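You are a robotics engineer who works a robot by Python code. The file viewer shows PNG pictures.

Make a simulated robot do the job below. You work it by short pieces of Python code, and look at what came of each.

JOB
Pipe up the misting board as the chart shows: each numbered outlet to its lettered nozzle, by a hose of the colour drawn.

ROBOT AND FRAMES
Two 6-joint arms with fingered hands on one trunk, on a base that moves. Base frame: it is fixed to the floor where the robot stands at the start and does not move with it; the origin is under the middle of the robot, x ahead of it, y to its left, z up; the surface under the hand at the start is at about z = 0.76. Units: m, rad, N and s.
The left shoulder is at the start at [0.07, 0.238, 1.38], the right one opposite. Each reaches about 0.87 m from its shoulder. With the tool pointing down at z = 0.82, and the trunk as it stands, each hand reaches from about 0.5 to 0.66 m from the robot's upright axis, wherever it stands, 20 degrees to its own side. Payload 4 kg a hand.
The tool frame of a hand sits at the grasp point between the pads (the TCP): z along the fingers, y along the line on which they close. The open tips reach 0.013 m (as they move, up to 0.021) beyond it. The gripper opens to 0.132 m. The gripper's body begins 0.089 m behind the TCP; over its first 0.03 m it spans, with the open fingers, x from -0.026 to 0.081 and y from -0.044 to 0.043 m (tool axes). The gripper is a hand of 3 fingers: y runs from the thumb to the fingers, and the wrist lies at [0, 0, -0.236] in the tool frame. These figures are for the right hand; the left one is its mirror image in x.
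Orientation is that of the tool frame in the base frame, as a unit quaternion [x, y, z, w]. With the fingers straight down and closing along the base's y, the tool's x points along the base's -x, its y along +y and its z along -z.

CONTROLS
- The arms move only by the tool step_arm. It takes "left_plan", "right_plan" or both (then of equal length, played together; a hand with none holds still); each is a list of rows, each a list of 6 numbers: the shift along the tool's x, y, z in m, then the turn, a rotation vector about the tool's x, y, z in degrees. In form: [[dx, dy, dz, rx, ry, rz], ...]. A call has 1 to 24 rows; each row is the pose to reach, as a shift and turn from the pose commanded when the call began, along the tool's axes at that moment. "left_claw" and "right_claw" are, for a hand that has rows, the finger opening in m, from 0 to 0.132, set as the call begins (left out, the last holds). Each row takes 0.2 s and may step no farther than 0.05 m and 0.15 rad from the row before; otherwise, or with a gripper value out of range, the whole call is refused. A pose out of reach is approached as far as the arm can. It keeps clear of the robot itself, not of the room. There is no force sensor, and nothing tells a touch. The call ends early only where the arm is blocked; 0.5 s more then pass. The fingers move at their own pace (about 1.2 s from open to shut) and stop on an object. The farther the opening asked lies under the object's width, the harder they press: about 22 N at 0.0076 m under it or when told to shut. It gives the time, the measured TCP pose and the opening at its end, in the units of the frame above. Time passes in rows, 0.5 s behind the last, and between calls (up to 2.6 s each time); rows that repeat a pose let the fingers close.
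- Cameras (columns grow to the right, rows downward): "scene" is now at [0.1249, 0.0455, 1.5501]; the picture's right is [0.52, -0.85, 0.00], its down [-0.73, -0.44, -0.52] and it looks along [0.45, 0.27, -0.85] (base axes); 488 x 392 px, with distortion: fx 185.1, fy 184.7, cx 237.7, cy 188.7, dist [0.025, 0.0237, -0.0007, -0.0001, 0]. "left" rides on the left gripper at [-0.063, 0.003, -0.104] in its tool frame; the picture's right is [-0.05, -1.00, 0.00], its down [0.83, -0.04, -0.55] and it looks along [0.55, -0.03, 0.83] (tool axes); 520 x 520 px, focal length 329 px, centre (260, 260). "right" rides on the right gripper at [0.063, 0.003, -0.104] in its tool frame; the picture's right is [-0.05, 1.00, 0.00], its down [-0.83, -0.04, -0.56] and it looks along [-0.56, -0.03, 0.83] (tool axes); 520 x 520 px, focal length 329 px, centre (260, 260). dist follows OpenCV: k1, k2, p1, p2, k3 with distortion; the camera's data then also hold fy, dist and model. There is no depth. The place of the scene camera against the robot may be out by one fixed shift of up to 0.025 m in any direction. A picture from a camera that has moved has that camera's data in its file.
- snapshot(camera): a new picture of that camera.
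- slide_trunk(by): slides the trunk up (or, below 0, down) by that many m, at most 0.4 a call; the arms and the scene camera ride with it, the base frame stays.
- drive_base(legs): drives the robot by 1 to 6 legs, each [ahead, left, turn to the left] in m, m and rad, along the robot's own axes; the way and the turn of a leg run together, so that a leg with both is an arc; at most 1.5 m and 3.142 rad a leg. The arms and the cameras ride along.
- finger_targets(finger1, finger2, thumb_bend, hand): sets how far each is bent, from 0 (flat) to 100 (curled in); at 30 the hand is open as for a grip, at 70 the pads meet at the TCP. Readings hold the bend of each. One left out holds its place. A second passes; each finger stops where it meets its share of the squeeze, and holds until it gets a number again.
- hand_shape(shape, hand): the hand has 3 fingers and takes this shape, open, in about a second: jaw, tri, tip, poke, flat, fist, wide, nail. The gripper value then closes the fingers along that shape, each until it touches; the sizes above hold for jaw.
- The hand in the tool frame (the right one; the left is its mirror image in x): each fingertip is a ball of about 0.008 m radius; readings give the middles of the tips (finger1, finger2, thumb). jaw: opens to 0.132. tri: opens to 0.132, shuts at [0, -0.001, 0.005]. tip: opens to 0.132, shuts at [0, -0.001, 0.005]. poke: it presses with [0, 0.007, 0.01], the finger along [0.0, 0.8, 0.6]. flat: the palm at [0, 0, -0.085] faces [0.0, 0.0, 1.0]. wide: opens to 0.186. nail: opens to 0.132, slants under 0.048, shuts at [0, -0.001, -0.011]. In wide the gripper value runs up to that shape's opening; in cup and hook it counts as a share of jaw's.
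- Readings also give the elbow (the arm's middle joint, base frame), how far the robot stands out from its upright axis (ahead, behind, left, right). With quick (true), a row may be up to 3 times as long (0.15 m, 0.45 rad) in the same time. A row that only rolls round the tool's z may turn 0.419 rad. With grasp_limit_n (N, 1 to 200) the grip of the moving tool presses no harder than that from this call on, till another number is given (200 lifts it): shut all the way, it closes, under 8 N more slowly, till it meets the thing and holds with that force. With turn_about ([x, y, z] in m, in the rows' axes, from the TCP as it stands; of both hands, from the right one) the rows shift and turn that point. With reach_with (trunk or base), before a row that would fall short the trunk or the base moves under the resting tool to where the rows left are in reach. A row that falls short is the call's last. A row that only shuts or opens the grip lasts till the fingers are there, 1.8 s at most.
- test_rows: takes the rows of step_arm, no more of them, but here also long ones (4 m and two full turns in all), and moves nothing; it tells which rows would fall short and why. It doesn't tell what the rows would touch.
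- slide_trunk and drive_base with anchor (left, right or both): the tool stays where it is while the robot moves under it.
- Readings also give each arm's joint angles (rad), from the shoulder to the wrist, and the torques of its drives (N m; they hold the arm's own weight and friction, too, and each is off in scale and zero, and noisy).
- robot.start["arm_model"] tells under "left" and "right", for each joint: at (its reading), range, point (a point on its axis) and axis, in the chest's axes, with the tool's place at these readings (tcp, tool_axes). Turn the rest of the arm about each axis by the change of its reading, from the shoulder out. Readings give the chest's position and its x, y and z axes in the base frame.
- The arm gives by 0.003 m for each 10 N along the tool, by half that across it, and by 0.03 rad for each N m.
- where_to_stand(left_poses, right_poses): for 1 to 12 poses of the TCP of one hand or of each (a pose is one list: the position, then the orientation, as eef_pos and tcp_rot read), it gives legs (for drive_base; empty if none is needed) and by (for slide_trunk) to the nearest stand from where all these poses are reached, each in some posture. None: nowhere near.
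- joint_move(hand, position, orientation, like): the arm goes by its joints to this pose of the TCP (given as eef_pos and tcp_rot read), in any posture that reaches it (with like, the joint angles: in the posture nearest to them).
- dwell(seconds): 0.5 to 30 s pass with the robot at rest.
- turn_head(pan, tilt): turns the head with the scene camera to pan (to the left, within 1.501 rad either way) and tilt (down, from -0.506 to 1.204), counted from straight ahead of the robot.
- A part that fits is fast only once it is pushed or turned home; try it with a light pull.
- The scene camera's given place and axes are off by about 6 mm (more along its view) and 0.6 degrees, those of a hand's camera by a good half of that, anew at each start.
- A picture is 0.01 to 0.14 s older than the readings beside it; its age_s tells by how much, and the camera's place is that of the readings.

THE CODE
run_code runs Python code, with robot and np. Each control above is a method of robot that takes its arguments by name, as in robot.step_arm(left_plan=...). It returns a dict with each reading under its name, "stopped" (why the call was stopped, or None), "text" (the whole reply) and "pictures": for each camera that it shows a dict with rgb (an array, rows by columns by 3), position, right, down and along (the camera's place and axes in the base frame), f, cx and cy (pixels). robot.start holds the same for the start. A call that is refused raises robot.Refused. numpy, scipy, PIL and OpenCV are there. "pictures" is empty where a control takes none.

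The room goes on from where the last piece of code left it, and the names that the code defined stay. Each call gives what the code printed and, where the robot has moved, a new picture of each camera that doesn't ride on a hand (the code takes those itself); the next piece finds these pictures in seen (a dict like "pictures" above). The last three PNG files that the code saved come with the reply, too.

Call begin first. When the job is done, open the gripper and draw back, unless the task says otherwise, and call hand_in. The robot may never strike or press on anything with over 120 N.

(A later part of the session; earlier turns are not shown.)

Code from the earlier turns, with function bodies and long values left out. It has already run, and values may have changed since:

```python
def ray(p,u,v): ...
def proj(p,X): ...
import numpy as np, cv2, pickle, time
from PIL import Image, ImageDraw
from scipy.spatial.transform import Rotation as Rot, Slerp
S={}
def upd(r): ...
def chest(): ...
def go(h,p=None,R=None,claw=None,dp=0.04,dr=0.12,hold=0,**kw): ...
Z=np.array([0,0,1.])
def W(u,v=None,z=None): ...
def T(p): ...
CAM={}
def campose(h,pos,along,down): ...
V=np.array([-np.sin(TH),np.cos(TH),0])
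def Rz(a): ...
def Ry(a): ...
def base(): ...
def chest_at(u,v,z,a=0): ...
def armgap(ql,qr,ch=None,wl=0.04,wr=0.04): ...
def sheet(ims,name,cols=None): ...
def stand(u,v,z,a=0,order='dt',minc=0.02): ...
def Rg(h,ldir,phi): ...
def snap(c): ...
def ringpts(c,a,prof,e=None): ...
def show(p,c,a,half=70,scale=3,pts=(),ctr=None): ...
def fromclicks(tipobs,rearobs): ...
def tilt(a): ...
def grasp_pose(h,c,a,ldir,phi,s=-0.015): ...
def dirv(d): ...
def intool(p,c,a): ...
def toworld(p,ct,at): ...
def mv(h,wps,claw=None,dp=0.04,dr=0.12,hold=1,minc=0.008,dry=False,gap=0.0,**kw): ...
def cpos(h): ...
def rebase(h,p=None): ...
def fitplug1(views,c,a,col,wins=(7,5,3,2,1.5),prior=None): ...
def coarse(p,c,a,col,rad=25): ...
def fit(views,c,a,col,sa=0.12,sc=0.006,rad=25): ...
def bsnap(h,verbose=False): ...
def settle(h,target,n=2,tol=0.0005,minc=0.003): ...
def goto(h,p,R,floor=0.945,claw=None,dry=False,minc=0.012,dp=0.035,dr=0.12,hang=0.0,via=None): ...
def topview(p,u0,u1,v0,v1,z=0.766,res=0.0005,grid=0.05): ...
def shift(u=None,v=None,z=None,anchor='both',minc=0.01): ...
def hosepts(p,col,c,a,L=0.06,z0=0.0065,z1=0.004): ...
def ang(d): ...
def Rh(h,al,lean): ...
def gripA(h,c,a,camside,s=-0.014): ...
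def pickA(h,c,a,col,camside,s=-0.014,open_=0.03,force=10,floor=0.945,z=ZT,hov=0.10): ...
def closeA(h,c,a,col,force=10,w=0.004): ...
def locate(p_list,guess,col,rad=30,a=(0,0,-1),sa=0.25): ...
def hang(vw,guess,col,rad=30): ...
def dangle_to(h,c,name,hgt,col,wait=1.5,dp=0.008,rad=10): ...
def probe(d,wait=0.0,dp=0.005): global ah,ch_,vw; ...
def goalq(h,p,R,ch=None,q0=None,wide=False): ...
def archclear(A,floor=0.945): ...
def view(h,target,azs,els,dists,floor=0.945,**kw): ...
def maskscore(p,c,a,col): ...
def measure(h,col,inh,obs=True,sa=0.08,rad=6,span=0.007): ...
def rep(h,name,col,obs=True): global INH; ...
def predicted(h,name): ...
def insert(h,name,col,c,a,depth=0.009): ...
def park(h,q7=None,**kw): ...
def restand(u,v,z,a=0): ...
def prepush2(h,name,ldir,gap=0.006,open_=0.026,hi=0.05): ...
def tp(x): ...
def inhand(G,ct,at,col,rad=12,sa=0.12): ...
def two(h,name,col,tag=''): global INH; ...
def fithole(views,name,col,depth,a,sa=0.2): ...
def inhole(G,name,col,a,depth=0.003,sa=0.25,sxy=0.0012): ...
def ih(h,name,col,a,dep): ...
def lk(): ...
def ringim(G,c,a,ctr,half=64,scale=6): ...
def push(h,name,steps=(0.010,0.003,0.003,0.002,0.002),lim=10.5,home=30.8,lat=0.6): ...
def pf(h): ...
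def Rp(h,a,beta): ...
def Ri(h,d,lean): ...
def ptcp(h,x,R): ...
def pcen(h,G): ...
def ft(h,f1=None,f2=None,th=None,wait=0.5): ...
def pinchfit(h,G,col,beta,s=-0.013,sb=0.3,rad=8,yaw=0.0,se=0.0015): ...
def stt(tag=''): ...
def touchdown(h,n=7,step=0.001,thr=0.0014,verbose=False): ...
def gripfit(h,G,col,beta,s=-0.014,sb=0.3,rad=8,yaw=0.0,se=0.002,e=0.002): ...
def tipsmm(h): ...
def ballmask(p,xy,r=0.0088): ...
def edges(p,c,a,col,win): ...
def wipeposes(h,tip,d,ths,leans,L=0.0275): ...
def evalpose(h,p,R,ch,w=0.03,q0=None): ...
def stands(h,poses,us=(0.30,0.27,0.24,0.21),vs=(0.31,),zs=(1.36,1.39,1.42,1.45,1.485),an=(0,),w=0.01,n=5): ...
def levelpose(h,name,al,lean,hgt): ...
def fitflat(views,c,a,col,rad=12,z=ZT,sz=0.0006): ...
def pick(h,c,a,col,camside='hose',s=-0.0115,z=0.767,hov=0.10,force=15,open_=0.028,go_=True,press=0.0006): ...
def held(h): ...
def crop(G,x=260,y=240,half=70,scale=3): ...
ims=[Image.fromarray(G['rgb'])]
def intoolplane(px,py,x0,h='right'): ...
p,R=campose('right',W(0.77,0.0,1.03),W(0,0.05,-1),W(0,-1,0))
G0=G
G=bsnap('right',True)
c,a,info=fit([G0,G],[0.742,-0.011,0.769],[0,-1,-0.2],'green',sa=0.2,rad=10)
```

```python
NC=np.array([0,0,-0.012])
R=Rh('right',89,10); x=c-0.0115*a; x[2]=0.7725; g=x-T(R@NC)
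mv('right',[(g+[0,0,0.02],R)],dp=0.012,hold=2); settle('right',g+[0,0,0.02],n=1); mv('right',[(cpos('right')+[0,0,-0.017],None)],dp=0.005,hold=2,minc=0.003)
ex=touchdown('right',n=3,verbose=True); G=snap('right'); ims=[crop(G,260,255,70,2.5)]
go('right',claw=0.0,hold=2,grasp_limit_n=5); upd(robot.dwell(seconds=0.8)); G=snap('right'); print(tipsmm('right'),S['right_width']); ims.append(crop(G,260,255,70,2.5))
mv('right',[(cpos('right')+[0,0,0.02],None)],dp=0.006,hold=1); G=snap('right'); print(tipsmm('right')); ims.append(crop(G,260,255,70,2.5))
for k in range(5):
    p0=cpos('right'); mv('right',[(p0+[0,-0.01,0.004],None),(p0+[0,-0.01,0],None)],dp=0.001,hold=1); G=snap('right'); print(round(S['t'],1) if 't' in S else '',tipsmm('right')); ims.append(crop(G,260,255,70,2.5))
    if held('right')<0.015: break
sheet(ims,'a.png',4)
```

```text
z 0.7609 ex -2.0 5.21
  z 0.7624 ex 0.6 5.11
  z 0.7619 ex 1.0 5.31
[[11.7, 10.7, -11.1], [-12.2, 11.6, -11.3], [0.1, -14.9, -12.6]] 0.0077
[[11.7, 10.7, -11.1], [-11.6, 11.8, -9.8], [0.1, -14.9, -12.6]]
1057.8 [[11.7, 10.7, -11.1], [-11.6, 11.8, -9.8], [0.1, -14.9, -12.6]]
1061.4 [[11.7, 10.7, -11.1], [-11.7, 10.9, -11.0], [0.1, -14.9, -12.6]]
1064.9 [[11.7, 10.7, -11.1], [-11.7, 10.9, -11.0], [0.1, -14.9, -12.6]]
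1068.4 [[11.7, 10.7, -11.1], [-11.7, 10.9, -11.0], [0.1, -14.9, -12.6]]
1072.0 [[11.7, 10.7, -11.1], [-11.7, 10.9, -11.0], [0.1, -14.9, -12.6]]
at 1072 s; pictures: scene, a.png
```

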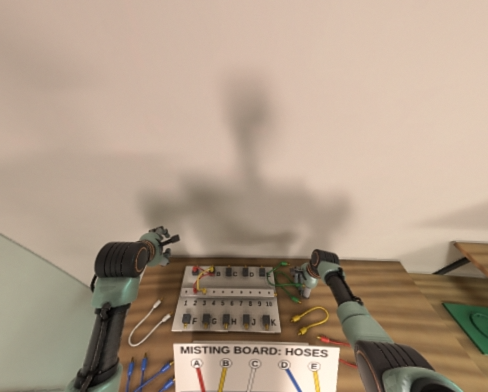

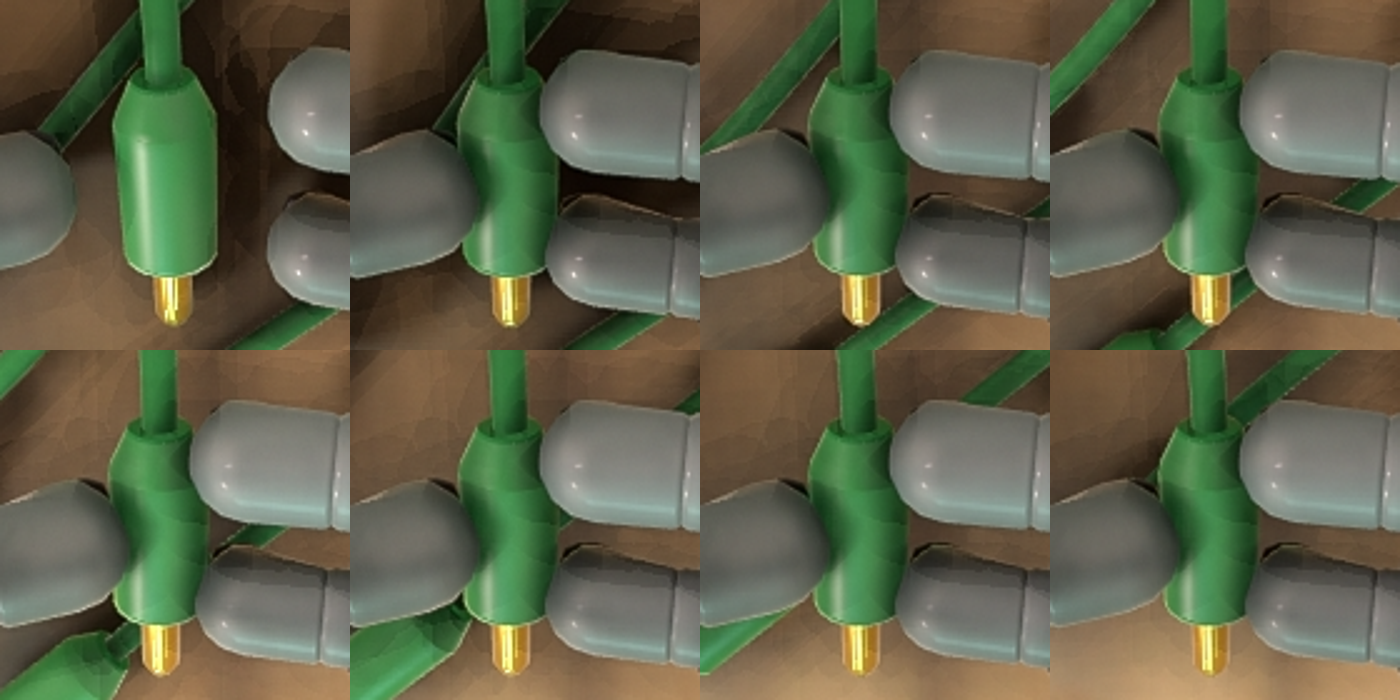

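```python
print(cpos('right')); full=[Image.fromarray(G['rgb'])]; ims=[]
for p,ln in (([0.742,-0.035,0.82],12),([0.74,-0.02,0.865],18),([0.735,-0.01,0.91],25),([0.725,0.0,0.955],35),([0.715,0.01,1.0],45)):
    mv('right',[(np.array(p),Rh('right',89,ln))],dp=0.008,dr=0.04,hold=1); G=snap('right'); print(tipsmm('right')); ims.append(crop(G,260,255,70,2.2))
    if held('right')<0.018: break
full.append(Image.fromarray(G['rgb'])); sheet(ims,'a.png'); sheet(full,'b.png')
```

```text
[ 0.7455 -0.0439  0.7818]
[[11.7, 10.7, -11.1], [-11.7, 10.9, -11.0], [0.1, -14.9, -12.6]]
[[11.7, 10.7, -11.1], [-11.7, 10.9, -11.0], [0.1, -14.9, -12.6]]
[[11.7, 10.7, -11.1], [-11.7, 10.9, -11.0], [0.1, -14.9, -12.6]]
[[11.7, 10.7, -11.1], [-10.7, 10.2, -10.8], [0.1, -14.9, -12.6]]
[[11.7, 10.7, -11.1], [-10.7, 10.2, -10.8], [0.1, -14.9, -12.6]]
at 1082 s; pictures: scene, a.png, b.png
```

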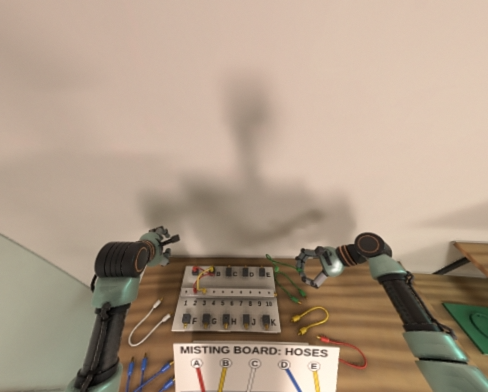

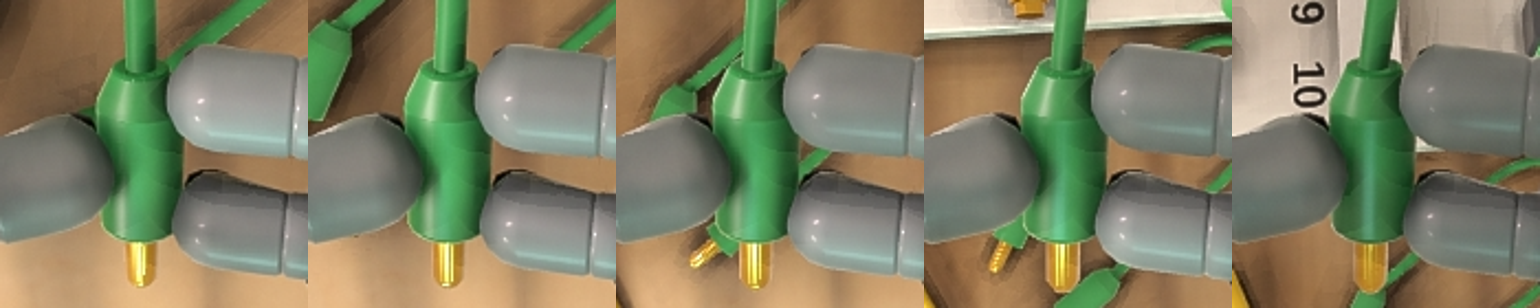

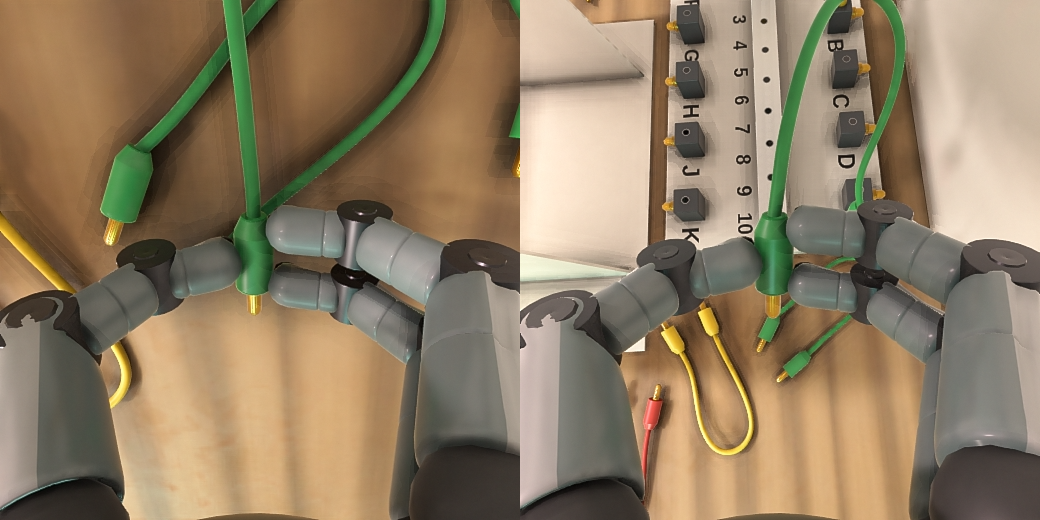

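```python
mv('right',[(np.array([0.69,0.03,1.09]),Rh('right',90,60))],dp=0.012,dr=0.04,hold=1)
shift(0.14,0.12,1.485,anchor='right')
mv('right',[(np.array([0.67,0.165,1.10]),Rh('right',90,68))],dp=0.012,dr=0.04,hold=2); GA=bsnap('right'); print(tipsmm('right'),S['right_joint angles'],base())
print(goto('left',np.array([0.70,0.30,1.06]),Rg('left',-65,30),claw=0.03,dry=True))
sheet([Image.fromarray(GA['rgb'])],'a.png')
```

```text
right err 0.0000 margin 0.10 clear 0.115 chart armgap 0.171 q [ 0.39 -0.15  0.    1.23  1.04 -1.55  0.07]
Traceback (most recent call last):
  File "code204", line 3, in <module>
    mv('right',[(np.array([0.67,0.165,1.10]),Rh('right',90,68))],dp=0.012,dr=0.04,hold=2); GA=bsnap('right'); print(tipsmm('right'),S['right_joint angles'],base())
    ~~^^^^^^^^^^^^^^^^^^^^^^^^^^^^^^^^^^^^^^^^^^^^^^^^^^^^^^^^^^^^^^^^^^^^^^^^^^^^^^^^^^^
Stop: plan refused
at 1091 s; pictures: scene
```

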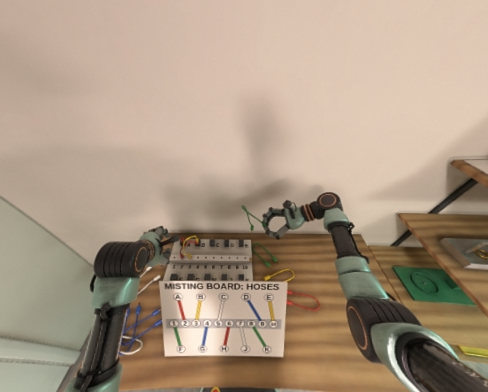

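```python
mv('right',[(np.array([0.69,0.158,1.09]),Rh('right',90,68))],dp=0.012,dr=0.04,hold=2); GA=bsnap('right'); print(tipsmm('right'),S['right_joint angles'],base())
goto('left',np.array([0.72,0.29,1.0]),Rg('left',-68,28),claw=0.03); go('left',hold=3,grasp_limit_n=20); GB=bsnap('left'); GA=bsnap('right'); print(S['left_joint angles'])
sheet([Image.fromarray(GA['rgb']).resize((780,780)),Image.fromarray(GB['rgb']).resize((780,780))],'a.png')
```

```text
[[11.7, 10.7, -11.1], [-11.7, 10.1, -10.3], [0.1, -14.9, -12.6]] [0.452, -0.122, 0.0, 1.117, 1.075, -1.518, 0.019] [ 0.134   0.1174 -0.007 ]
[0.396, 0.089, 0.0, 1.3, 0.539, -1.513, -2.765]
at 1103 s; pictures: scene, a.png
```

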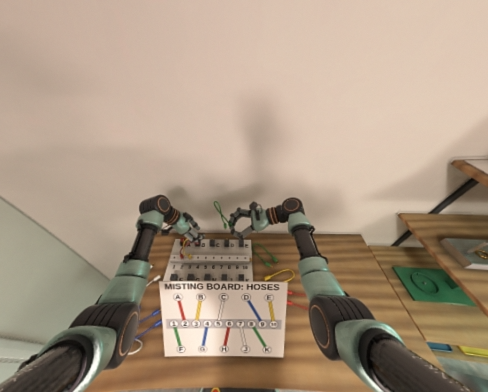

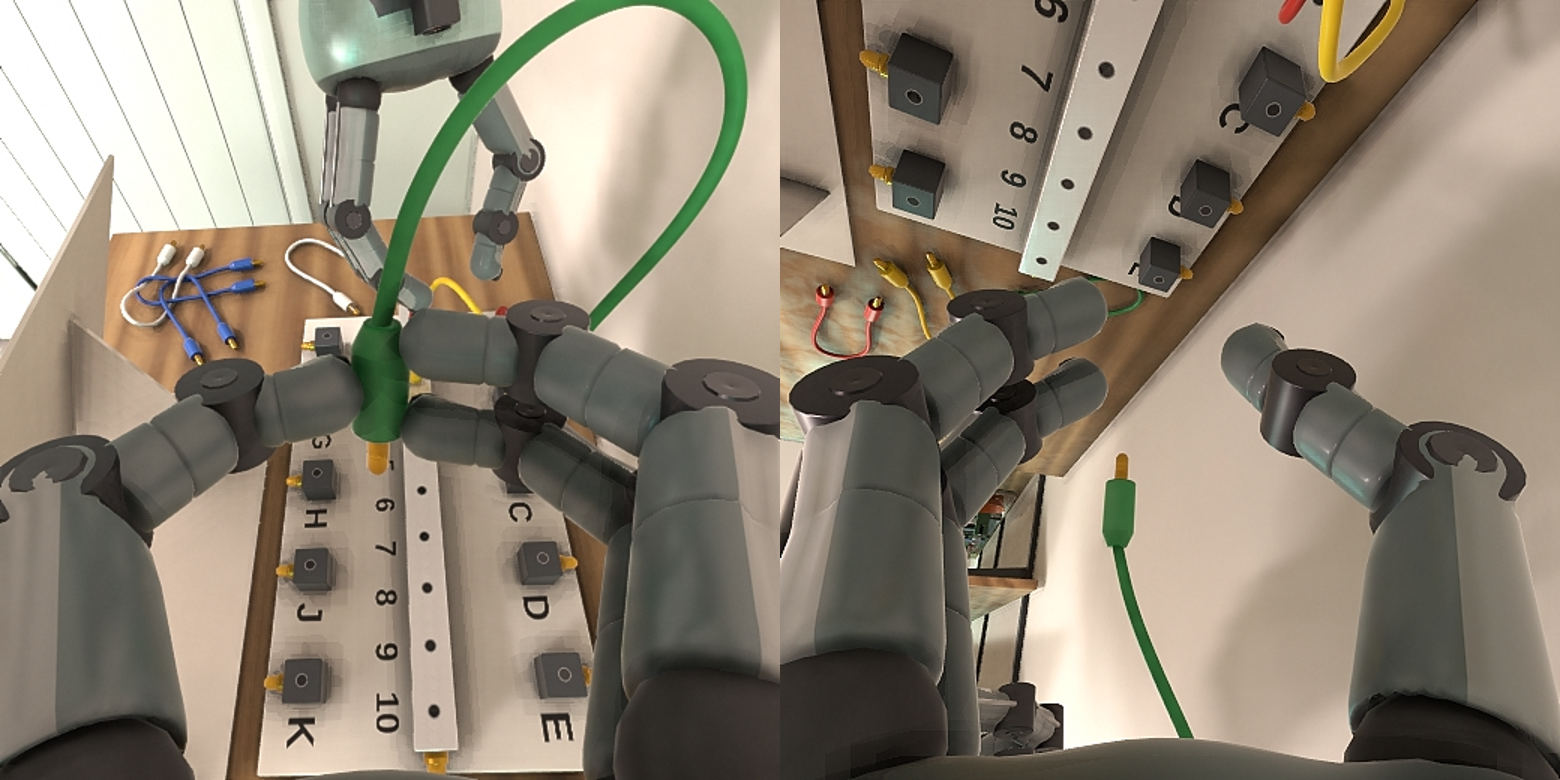

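```python
def single(p,tip,rear,a0=(0,0,-1)):
    o,d1=ray(p,*tip); _,d2=ray(p,*rear); a0=W(np.array(a0,float)); n=np.cross(d1,d2); n/=np.linalg.norm(n); a=a0-n*(a0@n); a/=np.linalg.norm(a)
    x=np.linalg.lstsq(np.stack([d1,-d2],1),a*0.0418,rcond=None)[0]; t=o+d1*x[0]; return T(t-0.0138*a),T(a)
cy,ay=single(GB,((1122-780)/1.5,455/1.5),((1119-780)/1.5,548/1.5)); print(cy,ay)
mv('left',[(np.array([0.745,0.27,1.05]),Rg('left',-68,22)@Rz(0))],dry=True)
mv('left',[(np.array([0.745,0.27,1.05]),Rg('left',-68,22))],dp=0.02,hold=3); GB2=bsnap('left')
cy,ay,info=fit([GB,GB2],cy,ay,'green',sa=0.3,sc=0.02,rad=40); print(cy,ay,tilt(ay),info)
sheet([show(GB,cy,ay,50,5),show(GB2,cy,ay,50,5),Image.fromarray(GB2['rgb'])],'a.png')
```

```text
[0.7471 0.181  0.9982] [-0.0259 -0.009  -0.9996]
left err 0.0000 margin 0.25 clear 0.090 wall armgap 0.073 q [ 0.54 -0.    0.    1.27  0.35 -1.65 -2.7 ]
[0.7514 0.1668 0.9934] [ 0.0052 -0.026  -0.9996] (np.float64(1.5), np.float64(-79.0)) {'n': [57, 14], 'med': 0.14, 'score': 62.2, 'sh': array([-0. , -0. ,  0. ,  0. ,  0.2, -1.1])}
at 1105 s; pictures: scene, a.png
```

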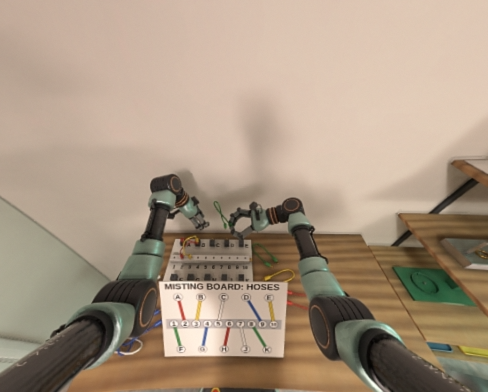

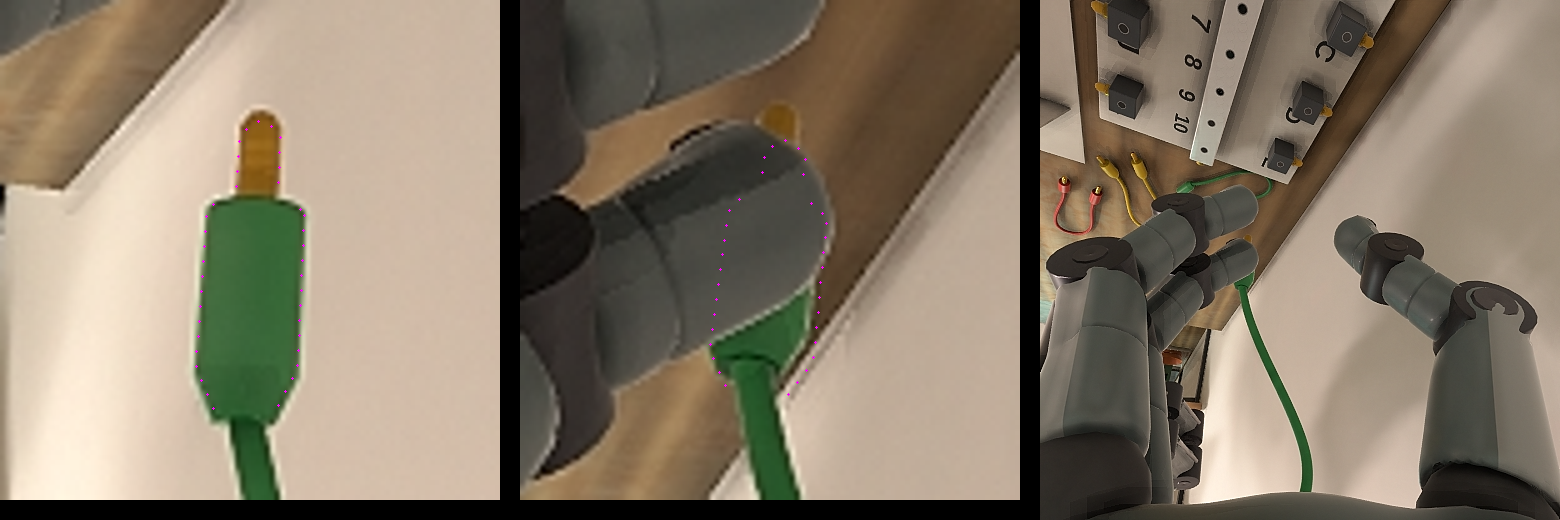

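```python
def unshow(p,c,a,half,scale,x,y,ctr=None):
    m=proj(p,W(np.array(c)-0.006*np.array(a) if ctr is None else ctr))[0]; return (int(m[0])-half+x/scale-0.5,int(m[1])-half+y/scale-0.5)
c2,a2=fromclicks([(GB,*unshow(GB,cy,ay,50,5,259,113)),(GB2,*unshow(GB2,cy,ay,50,5,259,108))],[(GB,*unshow(GB,cy,ay,50,5,248,419)),(GB2,*unshow(GB2,cy,ay,50,5,237,364))]); print(c2,a2,tilt(a2))
cy,ay,info=fit([GB,GB2],c2,[0,0,-1],'green',sa=0.05,sc=0.003,rad=0); print(cy,ay,tilt(ay),info)
for ld,ph in ((-65,22),(-68,28),(-65,32)):
    g,R=grasp_pose('left',cy,-Z,ld,ph,-0.0155); q=goalq('left',W(g),R); r=evalpose('left',g,R,chest(),0.03); print(ld,ph,g,r[0].round(2),round(r[1],2),round(armgap(r[0],S['right_joint angles'],None,0.03,0.01),3))
sheet([show(GB,cy,ay,50,5),show(GB2,cy,ay,50,5)],'a.png')
```

```text
[0.7471 0.1793 0.9968] [-0.0177 -0.0335 -0.9993] (np.float64(2.2), np.float64(-118.0))
[0.7471 0.1793 0.9972] [-0.0096  0.0263 -0.9996] (np.float64(1.6), np.float64(110.0)) {'n': [68, 23], 'med': 0.21, 'score': 79.6, 'sh': array([ 0.1, -0.2, -0.1,  0.2, -0.2, -0.3])}
-65 22 [0.7482 0.1818 1.017 ] [ 0.54 -0.19  0.    1.14  0.17 -1.49 -2.62] 0.06 0.003
-68 28 [0.7481 0.1821 1.0168] [ 0.51 -0.14  0.    1.16  0.32 -1.46 -2.7 ] 0.11 0.009
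-65 32 [0.7479 0.1824 1.0167] [ 0.47 -0.12  0.    1.21  0.38 -1.41 -2.67] 0.13 0.01
at 1105 s; pictures: a.png
```

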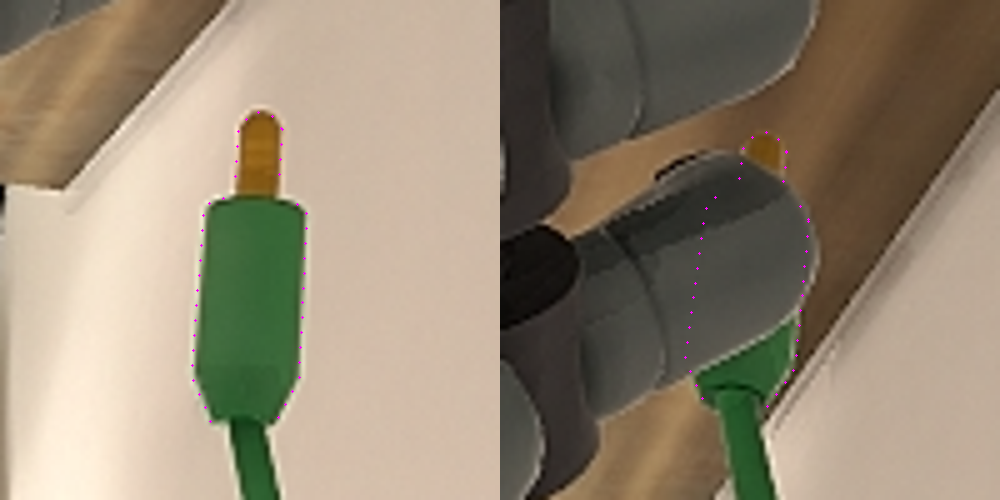

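```python
mv('left',[(np.array([0.72,0.30,1.0]),Rg('left',-66,25))],dp=0.025,hold=0)
R=Rh('right',90,82)@Rz(65); wp=[(np.array([0.68,0.165,1.145]),R)]
mv('right',wp,dry=True); mv('right',wp,dp=0.01,dr=0.05,hold=4); print(tipsmm('right'))
GB=bsnap('left'); GA=bsnap('right')
sheet([Image.fromarray(GA['rgb']).resize((780,780)),Image.fromarray(GB['rgb']).resize((780,780))],'a.png')
```

```text
right err 0.0000 margin 0.13 clear 0.113 chart armgap 0.113 q [ 0.42 -0.11  0.    1.16  1.33 -1.53  1.15]
[[11.7, 10.7, -11.1], [-12.8, 9.4, -11.0], [0.0, -13.7, -11.8]]
at 1112 s; pictures: scene, a.png
```

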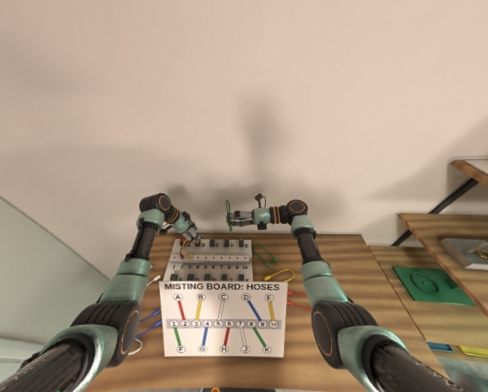

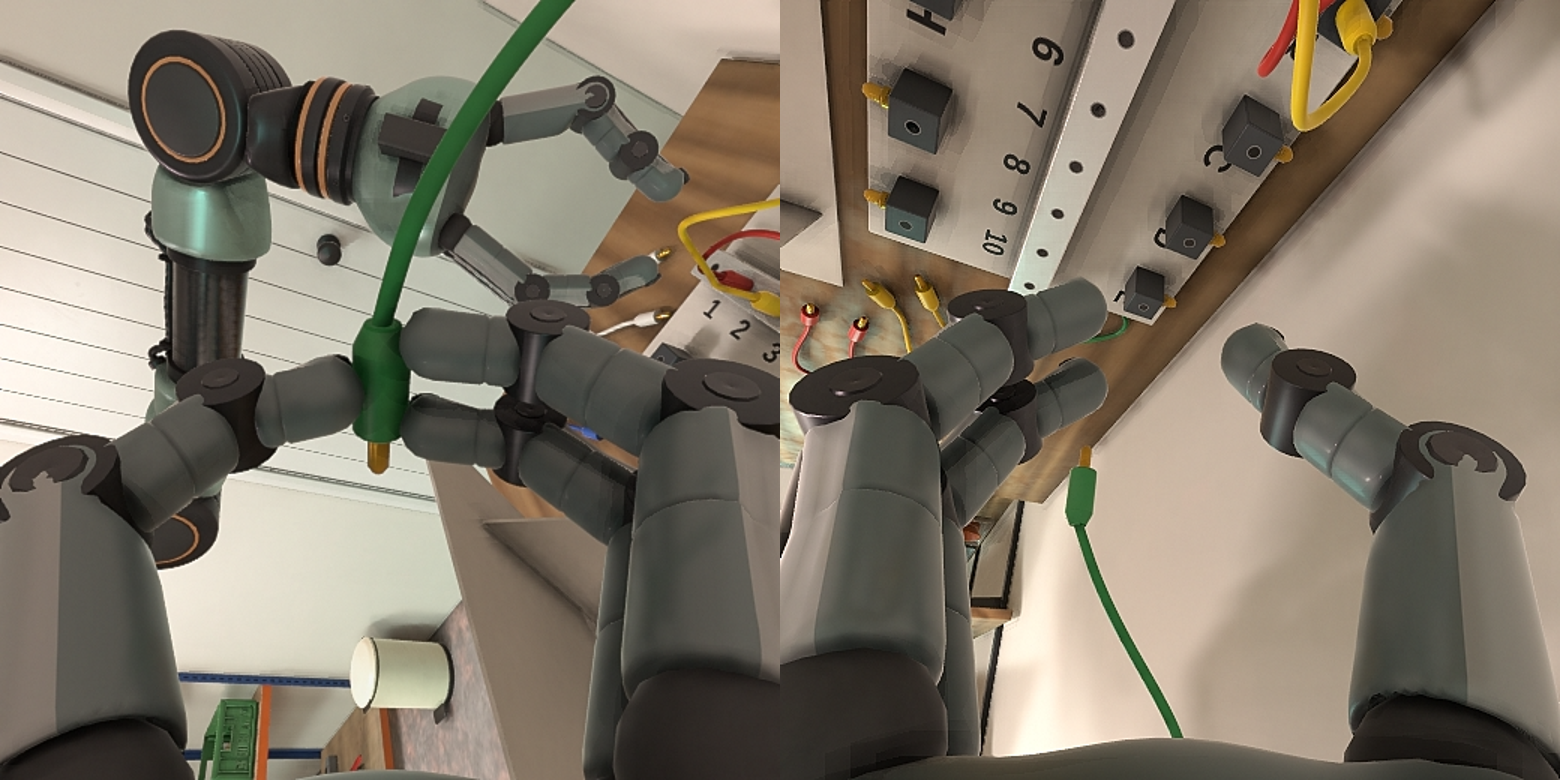

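```python
cy,ay=single(GB,((1086-780)/1.5,448/1.5),((1077-780)/1.5,527/1.5)); cy,ay,info=fit([GB],cy,ay,'green',sa=0.05,sc=0.01,rad=6); print(cy,ay,info)
for ld,ph in ((-65,18),(-65,22),(-68,28)):
    g,R=grasp_pose('left',cy,-Z,ld,ph,-0.0155); r=evalpose('left',g,R,chest(),0.03); print(ld,ph,g,r[0].round(2),round(r[1],2),round(r[2],3),round(armgap(r[0],S['right_joint angles'],None,0.03,0.01),3))
g,R=grasp_pose('left',cy,-Z,-68,26,-0.0155)
mv('left',[(g+dirv(112)*0.045+[0,0,0.005],R)],dp=0.02,hold=3,claw=0.04); GB2=bsnap('left')
cy,ay,info=fit([GB,GB2],cy,ay,'green',sa=0.05,sc=0.01,rad=30); print(cy,ay,tilt(ay),info)
sheet([show(GB,cy,ay,50,5),show(GB2,cy,ay,50,5),Image.fromarray(GB2['rgb'])],'a.png')
```

```text
[0.7447 0.1542 0.9736] [ 0.0017  0.0652 -0.9979] {'n': [56], 'med': 0.28, 'score': 47.4, 'sh': array([-0. , -0. , -0.1])}
-65 18 [0.7459 0.1564 0.9935] [ 0.58 -0.25  0.    1.    0.05 -1.42 -2.58] 0.0 0.089 0.003
-65 22 [0.7458 0.1567 0.9934] [ 0.54 -0.23  0.    1.05  0.13 -1.4  -2.61] 0.02 0.09 0.007
-68 28 [0.7457 0.157  0.9932] [ 0.52 -0.19  0.    1.07  0.28 -1.37 -2.71] 0.07 0.09 0.019
[0.7435 0.1572 0.9747] [-0.0107  0.0809 -0.9967] (np.float64(4.7), np.float64(98.0)) {'n': [59, 80], 'med': 0.26, 'score': 115.9, 'sh': array([ 0.3,  0.2, -0.2, -0.1, -0.3, -0.5])}
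at 1114 s; pictures: scene, a.png
```

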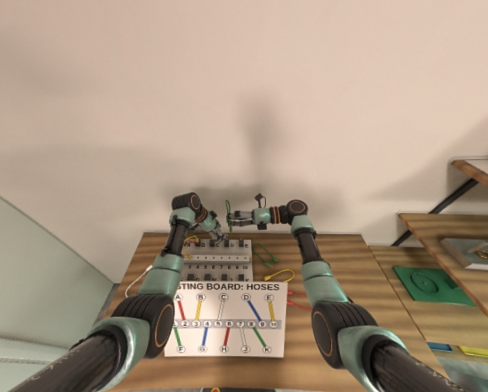

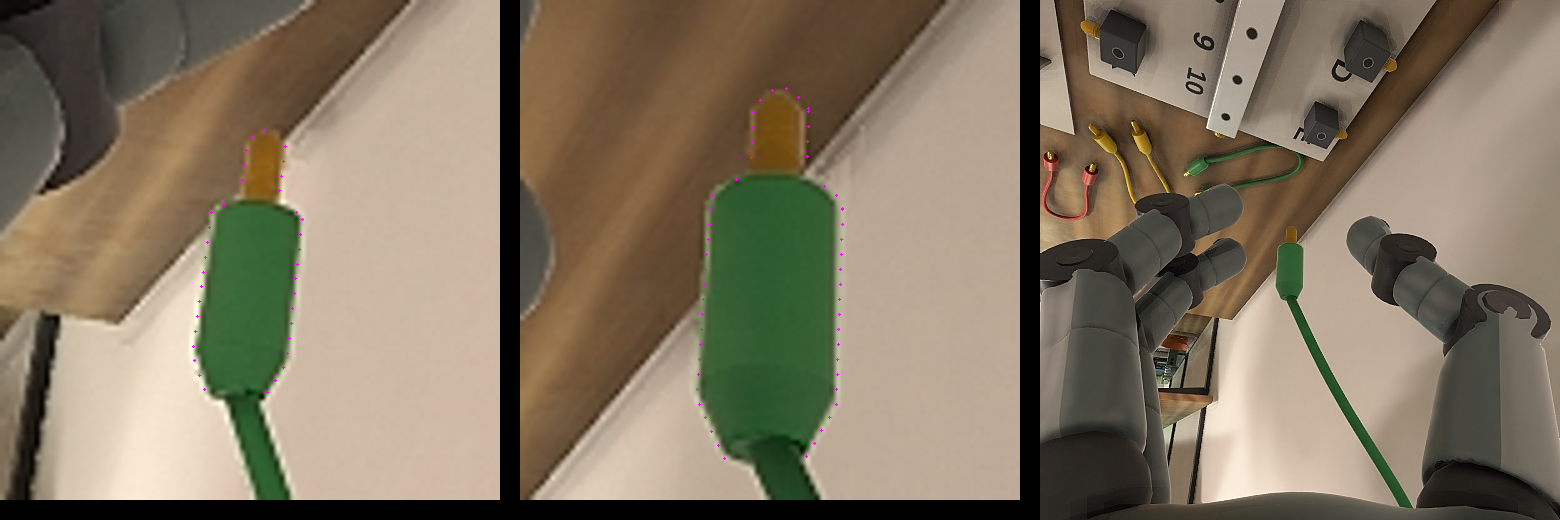

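```python
def Ra(lean,roll,h='right'):
    s=1 if h=='right' else -1
    return Rot.from_rotvec(V*np.radians(roll)).as_matrix()@Rh(h,90*s,lean)
print(T(Ra(66,60)[:,0]))
for ub in (0.03,0.06,0.09):
  ch=chest_at(ub,0.117,1.485)
  for vX in (0.16,0.17,0.18):
    pX=np.array([0.66,vX,1.145]); ra=evalpose('right',pX,Ra(66,60),ch,0.01)
    Y=pX+[0.065,0.022,-0.165]; g,R=grasp_pose('left',Y,-Z,-68,20,-0.0155); rb=evalpose('left',g,R,ch,0.03)
    if ra and rb: print(ub,vX,ra[0].round(2),round(ra[1],2),'|',rb[0].round(2),round(rb[1],2),round(rb[2],3),round(armgap(rb[0],ra[0],ch,0.03,0.01),3))
    else: print(ub,vX,ra is None,rb is None)
```

```text
[0.7912 0.4067 0.4568]
0.03 0.16 True True
0.03 0.17 True True
0.03 0.18 True True
0.06 0.16 True False
0.06 0.17 True False
0.06 0.18 True False
0.09 0.16 True False
0.09 0.17 True False
0.09 0.18 True False
at 1114 s; pictures: none, as the robot has not moved
```

```python
for ub in (0.08,0.11,0.134):
  ch=chest_at(ub,0.117,1.485)
  for uX in (0.62,0.66):
   for vX in (0.16,0.175):
    pX=np.array([uX,vX,1.145]); ra=evalpose('right',pX,Ra(68,55),ch,0.01)
    Y=pX+[0.065,0.02,-0.16]; g,R=grasp_pose('left',Y,-Z,-68,22,-0.0155); rb=evalpose('left',g,R,ch,0.03)
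    if ra and rb: print(ub,uX,vX,ra[0].round(2),round(ra[1],2),'|',rb[0].round(2),round(rb[1],2),round(rb[2],3),round(armgap(rb[0],ra[0],ch,0.03,0.01),3))
    else: print(ub,uX,vX,ra is None,rb is None)
```

```text
0.08 0.62 0.16 [ 0.75 -0.11  0.    0.67  1.24 -1.76  0.8 ] 0.15 | [ 0.55 -0.18  0.    1.08  0.19 -1.46 -2.68] 0.07 0.105 0.019
0.08 0.62 0.175 [ 0.76 -0.13  0.    0.65  1.22 -1.74  0.79] 0.12 | [ 0.54 -0.15  0.    1.1   0.22 -1.48 -2.69] 0.1 0.105 0.019
0.08 0.66 0.16 True False
0.08 0.66 0.175 True False
0.11 0.62 0.16 [ 0.59 -0.12  0.    0.94  1.24 -1.81  0.9 ] 0.14 | [ 0.43 -0.2   0.    1.26  0.16 -1.53 -2.68] 0.05 0.105 0.019
0.11 0.62 0.175 [ 0.59 -0.15  0.    0.93  1.22 -1.79  0.9 ] 0.11 | [ 0.43 -0.17  0.    1.27  0.19 -1.54 -2.69] 0.09 0.105 0.019
0.11 0.66 0.16 [ 0.82 -0.1   0.    0.54  1.24 -1.74  0.74] 0.15 | [ 0.59 -0.17  0.    1.02  0.2  -1.44 -2.68] 0.08 0.108 0.019
0.11 0.66 0.175 [ 0.84 -0.13  0.    0.51  1.22 -1.72  0.73] 0.13 | [ 0.58 -0.15  0.    1.03  0.22 -1.45 -2.69] 0.11 0.108 0.019
0.134 0.62 0.16 [ 0.49 -0.13  0.    1.1   1.24 -1.83  0.96] 0.13 | [ 0.35 -0.22  0.    1.38  0.14 -1.57 -2.69] 0.04 0.105 0.019
0.134 0.62 0.175 [ 0.49 -0.16  0.    1.09  1.21 -1.81  0.96] 0.1 | [ 0.35 -0.18  0.    1.39  0.18 -1.58 -2.69] 0.07 0.105 0.019
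0.134 0.66 0.16 [ 0.67 -0.11  0.    0.81  1.24 -1.79  0.85] 0.14 | [ 0.49 -0.19  0.    1.17  0.18 -1.5  -2.68] 0.07 0.108 0.019
0.134 0.66 0.175 [ 0.67 -0.14  0.    0.79  1.22 -1.77  0.85] 0.12 | [ 0.49 -0.16  0.    1.18  0.21 -1.51 -2.69] 0.1 0.108 0.019
at 1114 s; pictures: none, as the robot has not moved
```

```python
mv('left',[(cpos('left')+dirv(112)*0.055,Rg('left',-68,28))],dp=0.025,hold=0)
wp=[(np.array([0.662,0.177,1.15]),Ra(68,55))]; mv('right',wp,dp=0.008,dr=0.04,hold=5); print(tipsmm('right'))
GB=bsnap('left'); cy,ay,info=fit([GB],[0.727,0.197,0.985],-Z,'green',sa=0.05,sc=0.02,rad=60); print(cy,ay,info)
g,R=grasp_pose('left',cy,-Z,-68,28,-0.0155)
mv('left',[(g+dirv(112)*0.04+[0,0,0.005],R)],dp=0.02,hold=3); GB2=bsnap('left')
cy,ay,info=fit([GB,GB2],cy,ay,'green',sa=0.05,sc=0.01,rad=40); print(cy,ay,tilt(ay),info)
g,R=grasp_pose('left',cy,-Z,-68,28,-0.0155); mv('left',[(g,R)],dry=True)
sheet([show(GB,cy,ay,50,5),show(GB2,cy,ay,50,5),Image.fromarray(GB2['rgb'])],'a.png')
```

```text
[[11.7, 10.7, -11.1], [-12.4, 10.0, -9.6], [0.0, -13.7, -11.8]]
[0.728  0.1857 0.9895] [-0.0019  0.0216 -0.9998] {'n': [76], 'med': 0.15, 'score': 66.8, 'sh': array([-0., -0., -0.])}
[0.727  0.1884 0.9904] [-0.0073  0.042  -0.9991] (np.float64(2.4), np.float64(100.0)) {'n': [76, 81], 'med': 0.23, 'score': 132.7, 'sh': array([-0.1,  0.5,  0.1, -0.5, -0.3, -0.3])}
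left err 0.0000 margin 0.12 clear 0.106 wall armgap 0.026 q [ 0.44 -0.13  0.    1.26  0.32 -1.49 -2.7 ]
at 1120 s; pictures: scene, a.png
```

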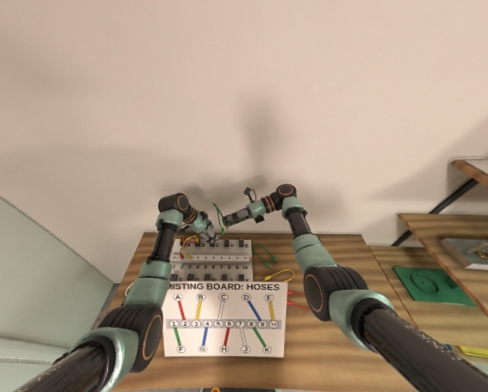

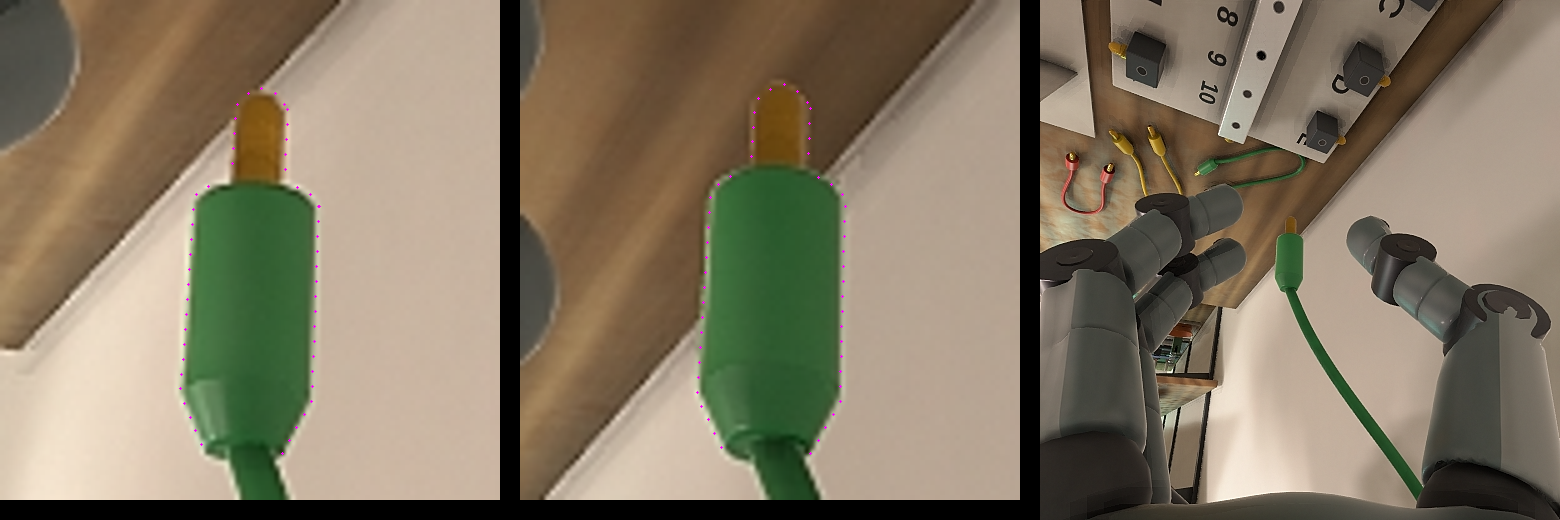

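```python
g,R=grasp_pose('left',cy,-Z,-68,28,-0.014)
mv('left',[(g+dirv(112)*0.012,R)],dp=0.01,hold=2,claw=0.032); GB3=bsnap('left')
cy,ay,info=fit([GB,GB2,GB3],cy,ay,'green',sa=0.05,sc=0.004,rad=0); print(cy,ay,tilt(ay),info); ims=[show(GB3,cy,ay,70,3)]
g,R=grasp_pose('left',cy,-Z,-68,28,-0.014); mv('left',[(g,R)],dp=0.004,hold=2); settle('left',g,n=1); G=snap('left'); ims.append(show(G,cy,ay,70,3)); print(intool(G,cy-0.014*ay,ay))
for w in (0.02,0.011,0.0055):
    go('left',claw=w,hold=2,grasp_limit_n=20); G=snap('left'); print(w,tipsmm('left')); ims.append(show(G,cy,ay,70,3))
sheet(ims,'a.png',3)
```

```text
[0.7266 0.1888 0.9905] [-0.0068  0.0359 -0.9993] (np.float64(2.1), np.float64(101.0)) {'n': [75, 81, 94], 'med': 0.23, 'score': 209.3, 'sh': array([ 0.2,  0.9,  0.1, -0.2, -0.2, -0.2, -0.4, -0.3, -0.5])}
(array([0.0004, 0.0026, 0.0058]), array([-0.4989, -0.0038,  0.8666]))
0.02 [[-12.0, 18.1, 5.7], [12.4, 18.2, 4.8], [0.0, -19.2, 3.3]]
0.011 [[-12.4, 11.7, 4.6], [12.5, 10.5, 5.7], [-0.3, -11.8, 3.4]]
0.0055 [[-11.6, 10.0, 4.6], [12.1, 9.7, 3.4], [0.5, -9.3, 2.8]]
at 1127 s; pictures: scene, a.png
```

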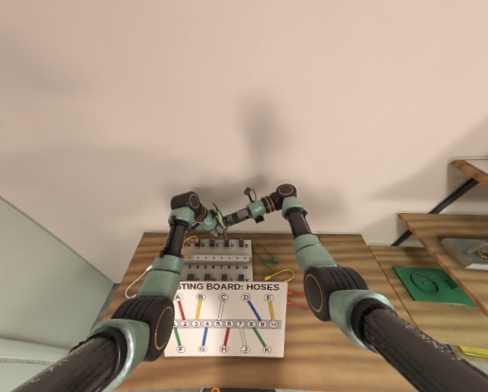

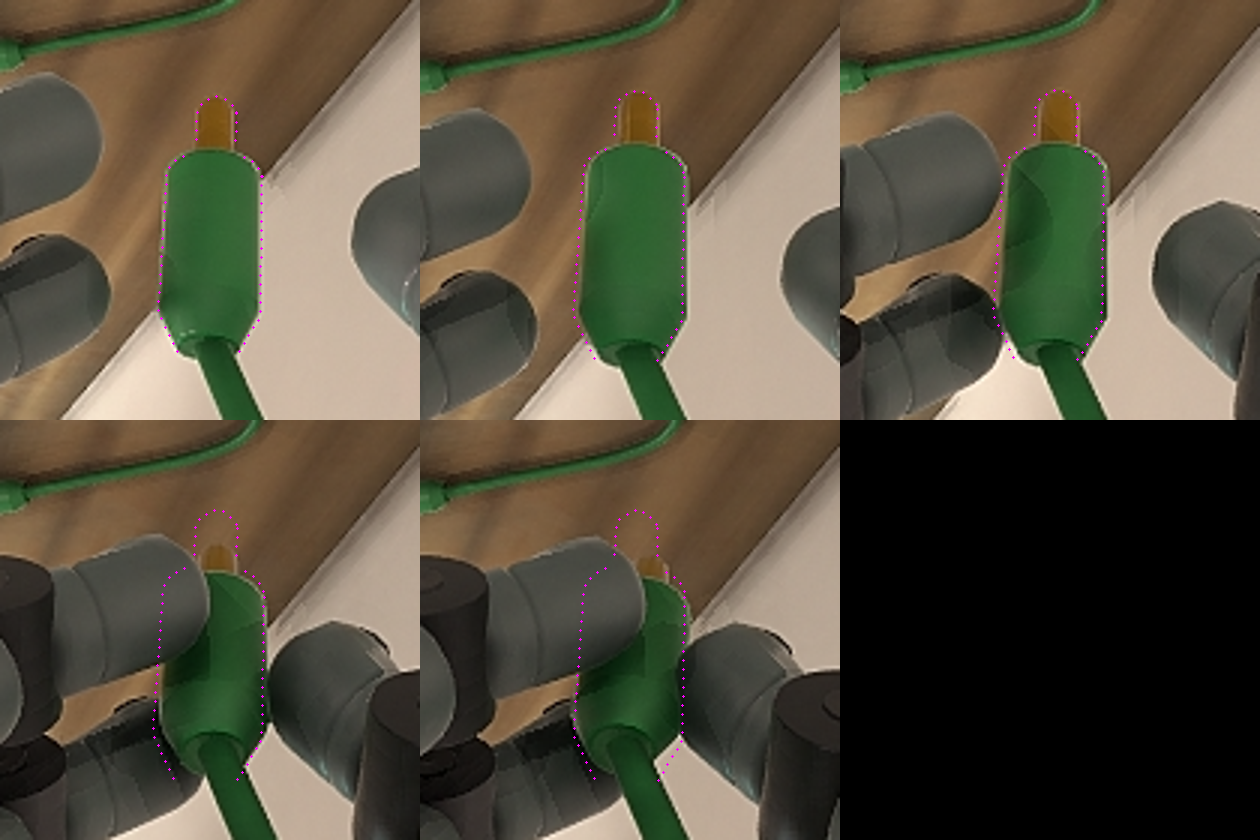

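```python
src='''
def trifit(h,G,col,ct=None,at=None,rad=10,sa=0.15,s=-0.014,O=None):
    """plug in the three-finger groove: its axis passes through the groove's centre"""
    t,R=G['tool']; tp=G['tips']; pc=np.array([0,(tp[0][1]+tp[1][1])/2*0.6+tp[2][1]*0.4,0.0045]); sg=-1 if h=='left' else 1
    at=np.array([sg*0.12,-0.08,1.]) if at is None else np.array(at,float); at/=np.linalg.norm(at)
    ct=pc-s*at if ct is None else np.array(ct,float); c,a=toworld(G,ct,at); X=T(t+R@pc); a0=a.copy(); ex,ey=T(R[:,0]),T(R[:,1]); s0=(X-c)@a
    def pr(cc,aa):
        d=X-cc; e=d-aa*(d@aa)
        return np.r_[[e@ex/0.0008]*8,[e@ey/0.0015]*2,(d@aa-s0)/0.004,(aa-a0)/sa*0.7]
    best=None
    for da in (0,-0.15,0.15):
        a1=a+da*ex; a1/=np.linalg.norm(a1); c1=X-s0*a1
        if rad: c1,_=coarse(G,c1,a1,col,rad)
        r=fitplug1([G] if O is None else [O,G],c1,a1,col,(6,4,3,2,2),pr)
        if best is None or r[2]['score']>best[2]['score']: best=r
    c,a,info=best; ct,at=intool(G,c,a); info.update(s=round(float((X-c)@a),4),ct=(ct*1000).round(1),at=at.round(3)); info.pop('sh')
    return c,a,info
def ringim(G,c,a,ctr=None,half=50,scale=5,pts=()):
    m=proj(G,W(np.array(c)-0.008*np.array(a) if ctr is None else ctr))[0]; x0,y0=int(m[0])-half,int(m[1])-half
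    im=Image.fromarray(G['rgb']).crop((x0,y0,x0+2*half,y0+2*half)).resize((int(2*half*scale),)*2,Image.BICUBIC); d=ImageDraw.Draw(im)
    if c is not None:
      for q in proj(G,ringpts(W(c),W(a),[(0.0138,0.0014),(0.0118,0.003),(0,0.007),(-0.022,0.007),(-0.028,0.004)]))[::3]:
        x,y=(q+0.5-[x0,y0])*scale; d.ellipse([x-1,y-1,x+1,y+1],fill=(255,0,255))
    for X in pts:
        x,y=(proj(G,W(X))[0]+0.5-[x0,y0])*scale; x=int(x);y=int(y); d.line([x-5,y,x+5,y],fill=(0,255,255)); d.line([x,y-5,x,y+5],fill=(0,255,255))
    return im
'''
open('lib27.py','a').write(src); exec(src)
G=snap('left'); c,a,info=trifit('left',G,'green'); print(info); ims=[ringim(G,c,a)]
mv('left',[(np.array([0.725,0.26,1.04]),None),(np.array([0.715,0.275,1.125]),Rg('left',-66,28))],dp=0.012,hold=1)
G=snap('left'); c,a,info=trifit('left',G,'green',info['ct']/1000,info['at']); print(info); ims+=[ringim(G,c,a)]
mv('right',[(np.array([0.665,0.17,1.03]),Ra(68,55))],dp=0.012,hold=2)
G=snap('left'); c,a,info=trifit('left',G,'green',info['ct']/1000,info['at']); print(info); ims+=[ringim(G,c,a)]
sheet(ims+[Image.fromarray(G['rgb']),Image.fromarray(snap('right')['rgb'])],'a.png',3)
```

```text
{'n': [28], 'med': 0.37, 'score': 20.9, 's': -0.0153, 'ct': array([-2.1,  1.5, 19.6]), 'at': array([-0.141, -0.057,  0.988])}
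{'n': [24], 'med': 0.17, 'score': 22.7, 's': -0.0162, 'ct': array([-1.2,  1.2, 20.6]), 'at': array([-0.074, -0.059,  0.996])}
right err 0.0278 margin 0.11 clear 0.093 wall armgap 0.059 q [ 0.7  -0.11  0.    0.45  1.17 -1.65  0.54]
Traceback (most recent call last):
  File "code214", line 32, in <module>
    mv('right',[(np.array([0.665,0.17,1.03]),Ra(68,55))],dp=0.012,hold=2)
    ~~^^^^^^^^^^^^^^^^^^^^^^^^^^^^^^^^^^^^^^^^^^^^^^^^^^^^^^^^^^^^^^^^^^^
Stop: plan refused
at 1131 s; pictures: scene
```

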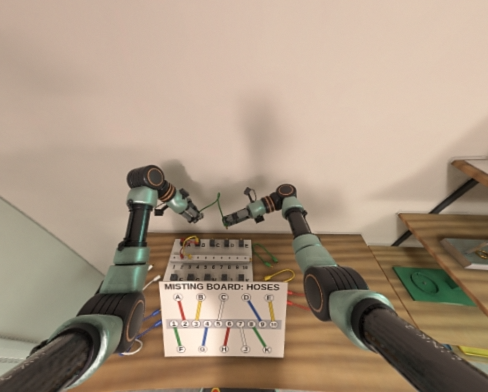

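```python
wp=[(np.array([0.675,0.145,1.03]),Rh('right',90,62))]; mv('right',wp,dp=0.012,dr=0.06,hold=2)
G=snap('left'); c,a,info=trifit('left',G,'green',info['ct']/1000,info['at']); print(info); ims+=[ringim(G,c,a)]; f1=Image.fromarray(snap('right')['rgb'])
go('right',claw=0.05,hold=4,grasp_limit_n=20); mv('right',[(cpos('right')+[0,-0.05,0.0],None)],dp=0.02,hold=6)
G=snap('left'); c,a,info=trifit('left',G,'green',info['ct']/1000,info['at']); print(info,tipsmm('left')); GA=bsnap('right')
sheet(ims[-1:]+[ringim(G,c,a),f1,Image.fromarray(G['rgb']),Image.fromarray(GA['rgb'])],'a.png',3)
```

```text
{'n': [27], 'med': 0.17, 'score': 23.3, 's': -0.0159, 'ct': array([-1.7,  1.2, 20.4]), 'at': array([-0.11 , -0.046,  0.993])}
{'n': [27], 'med': 0.25, 'score': 24.0, 's': -0.016, 'ct': array([-1.7,  1.2, 20.4]), 'at': array([-0.11 , -0.045,  0.993])} [[-12.1, 10.5, 5.3], [11.9, 9.4, 5.3], [-1.0, -11.0, 3.3]]
at 1141 s; pictures: scene, a.png
```

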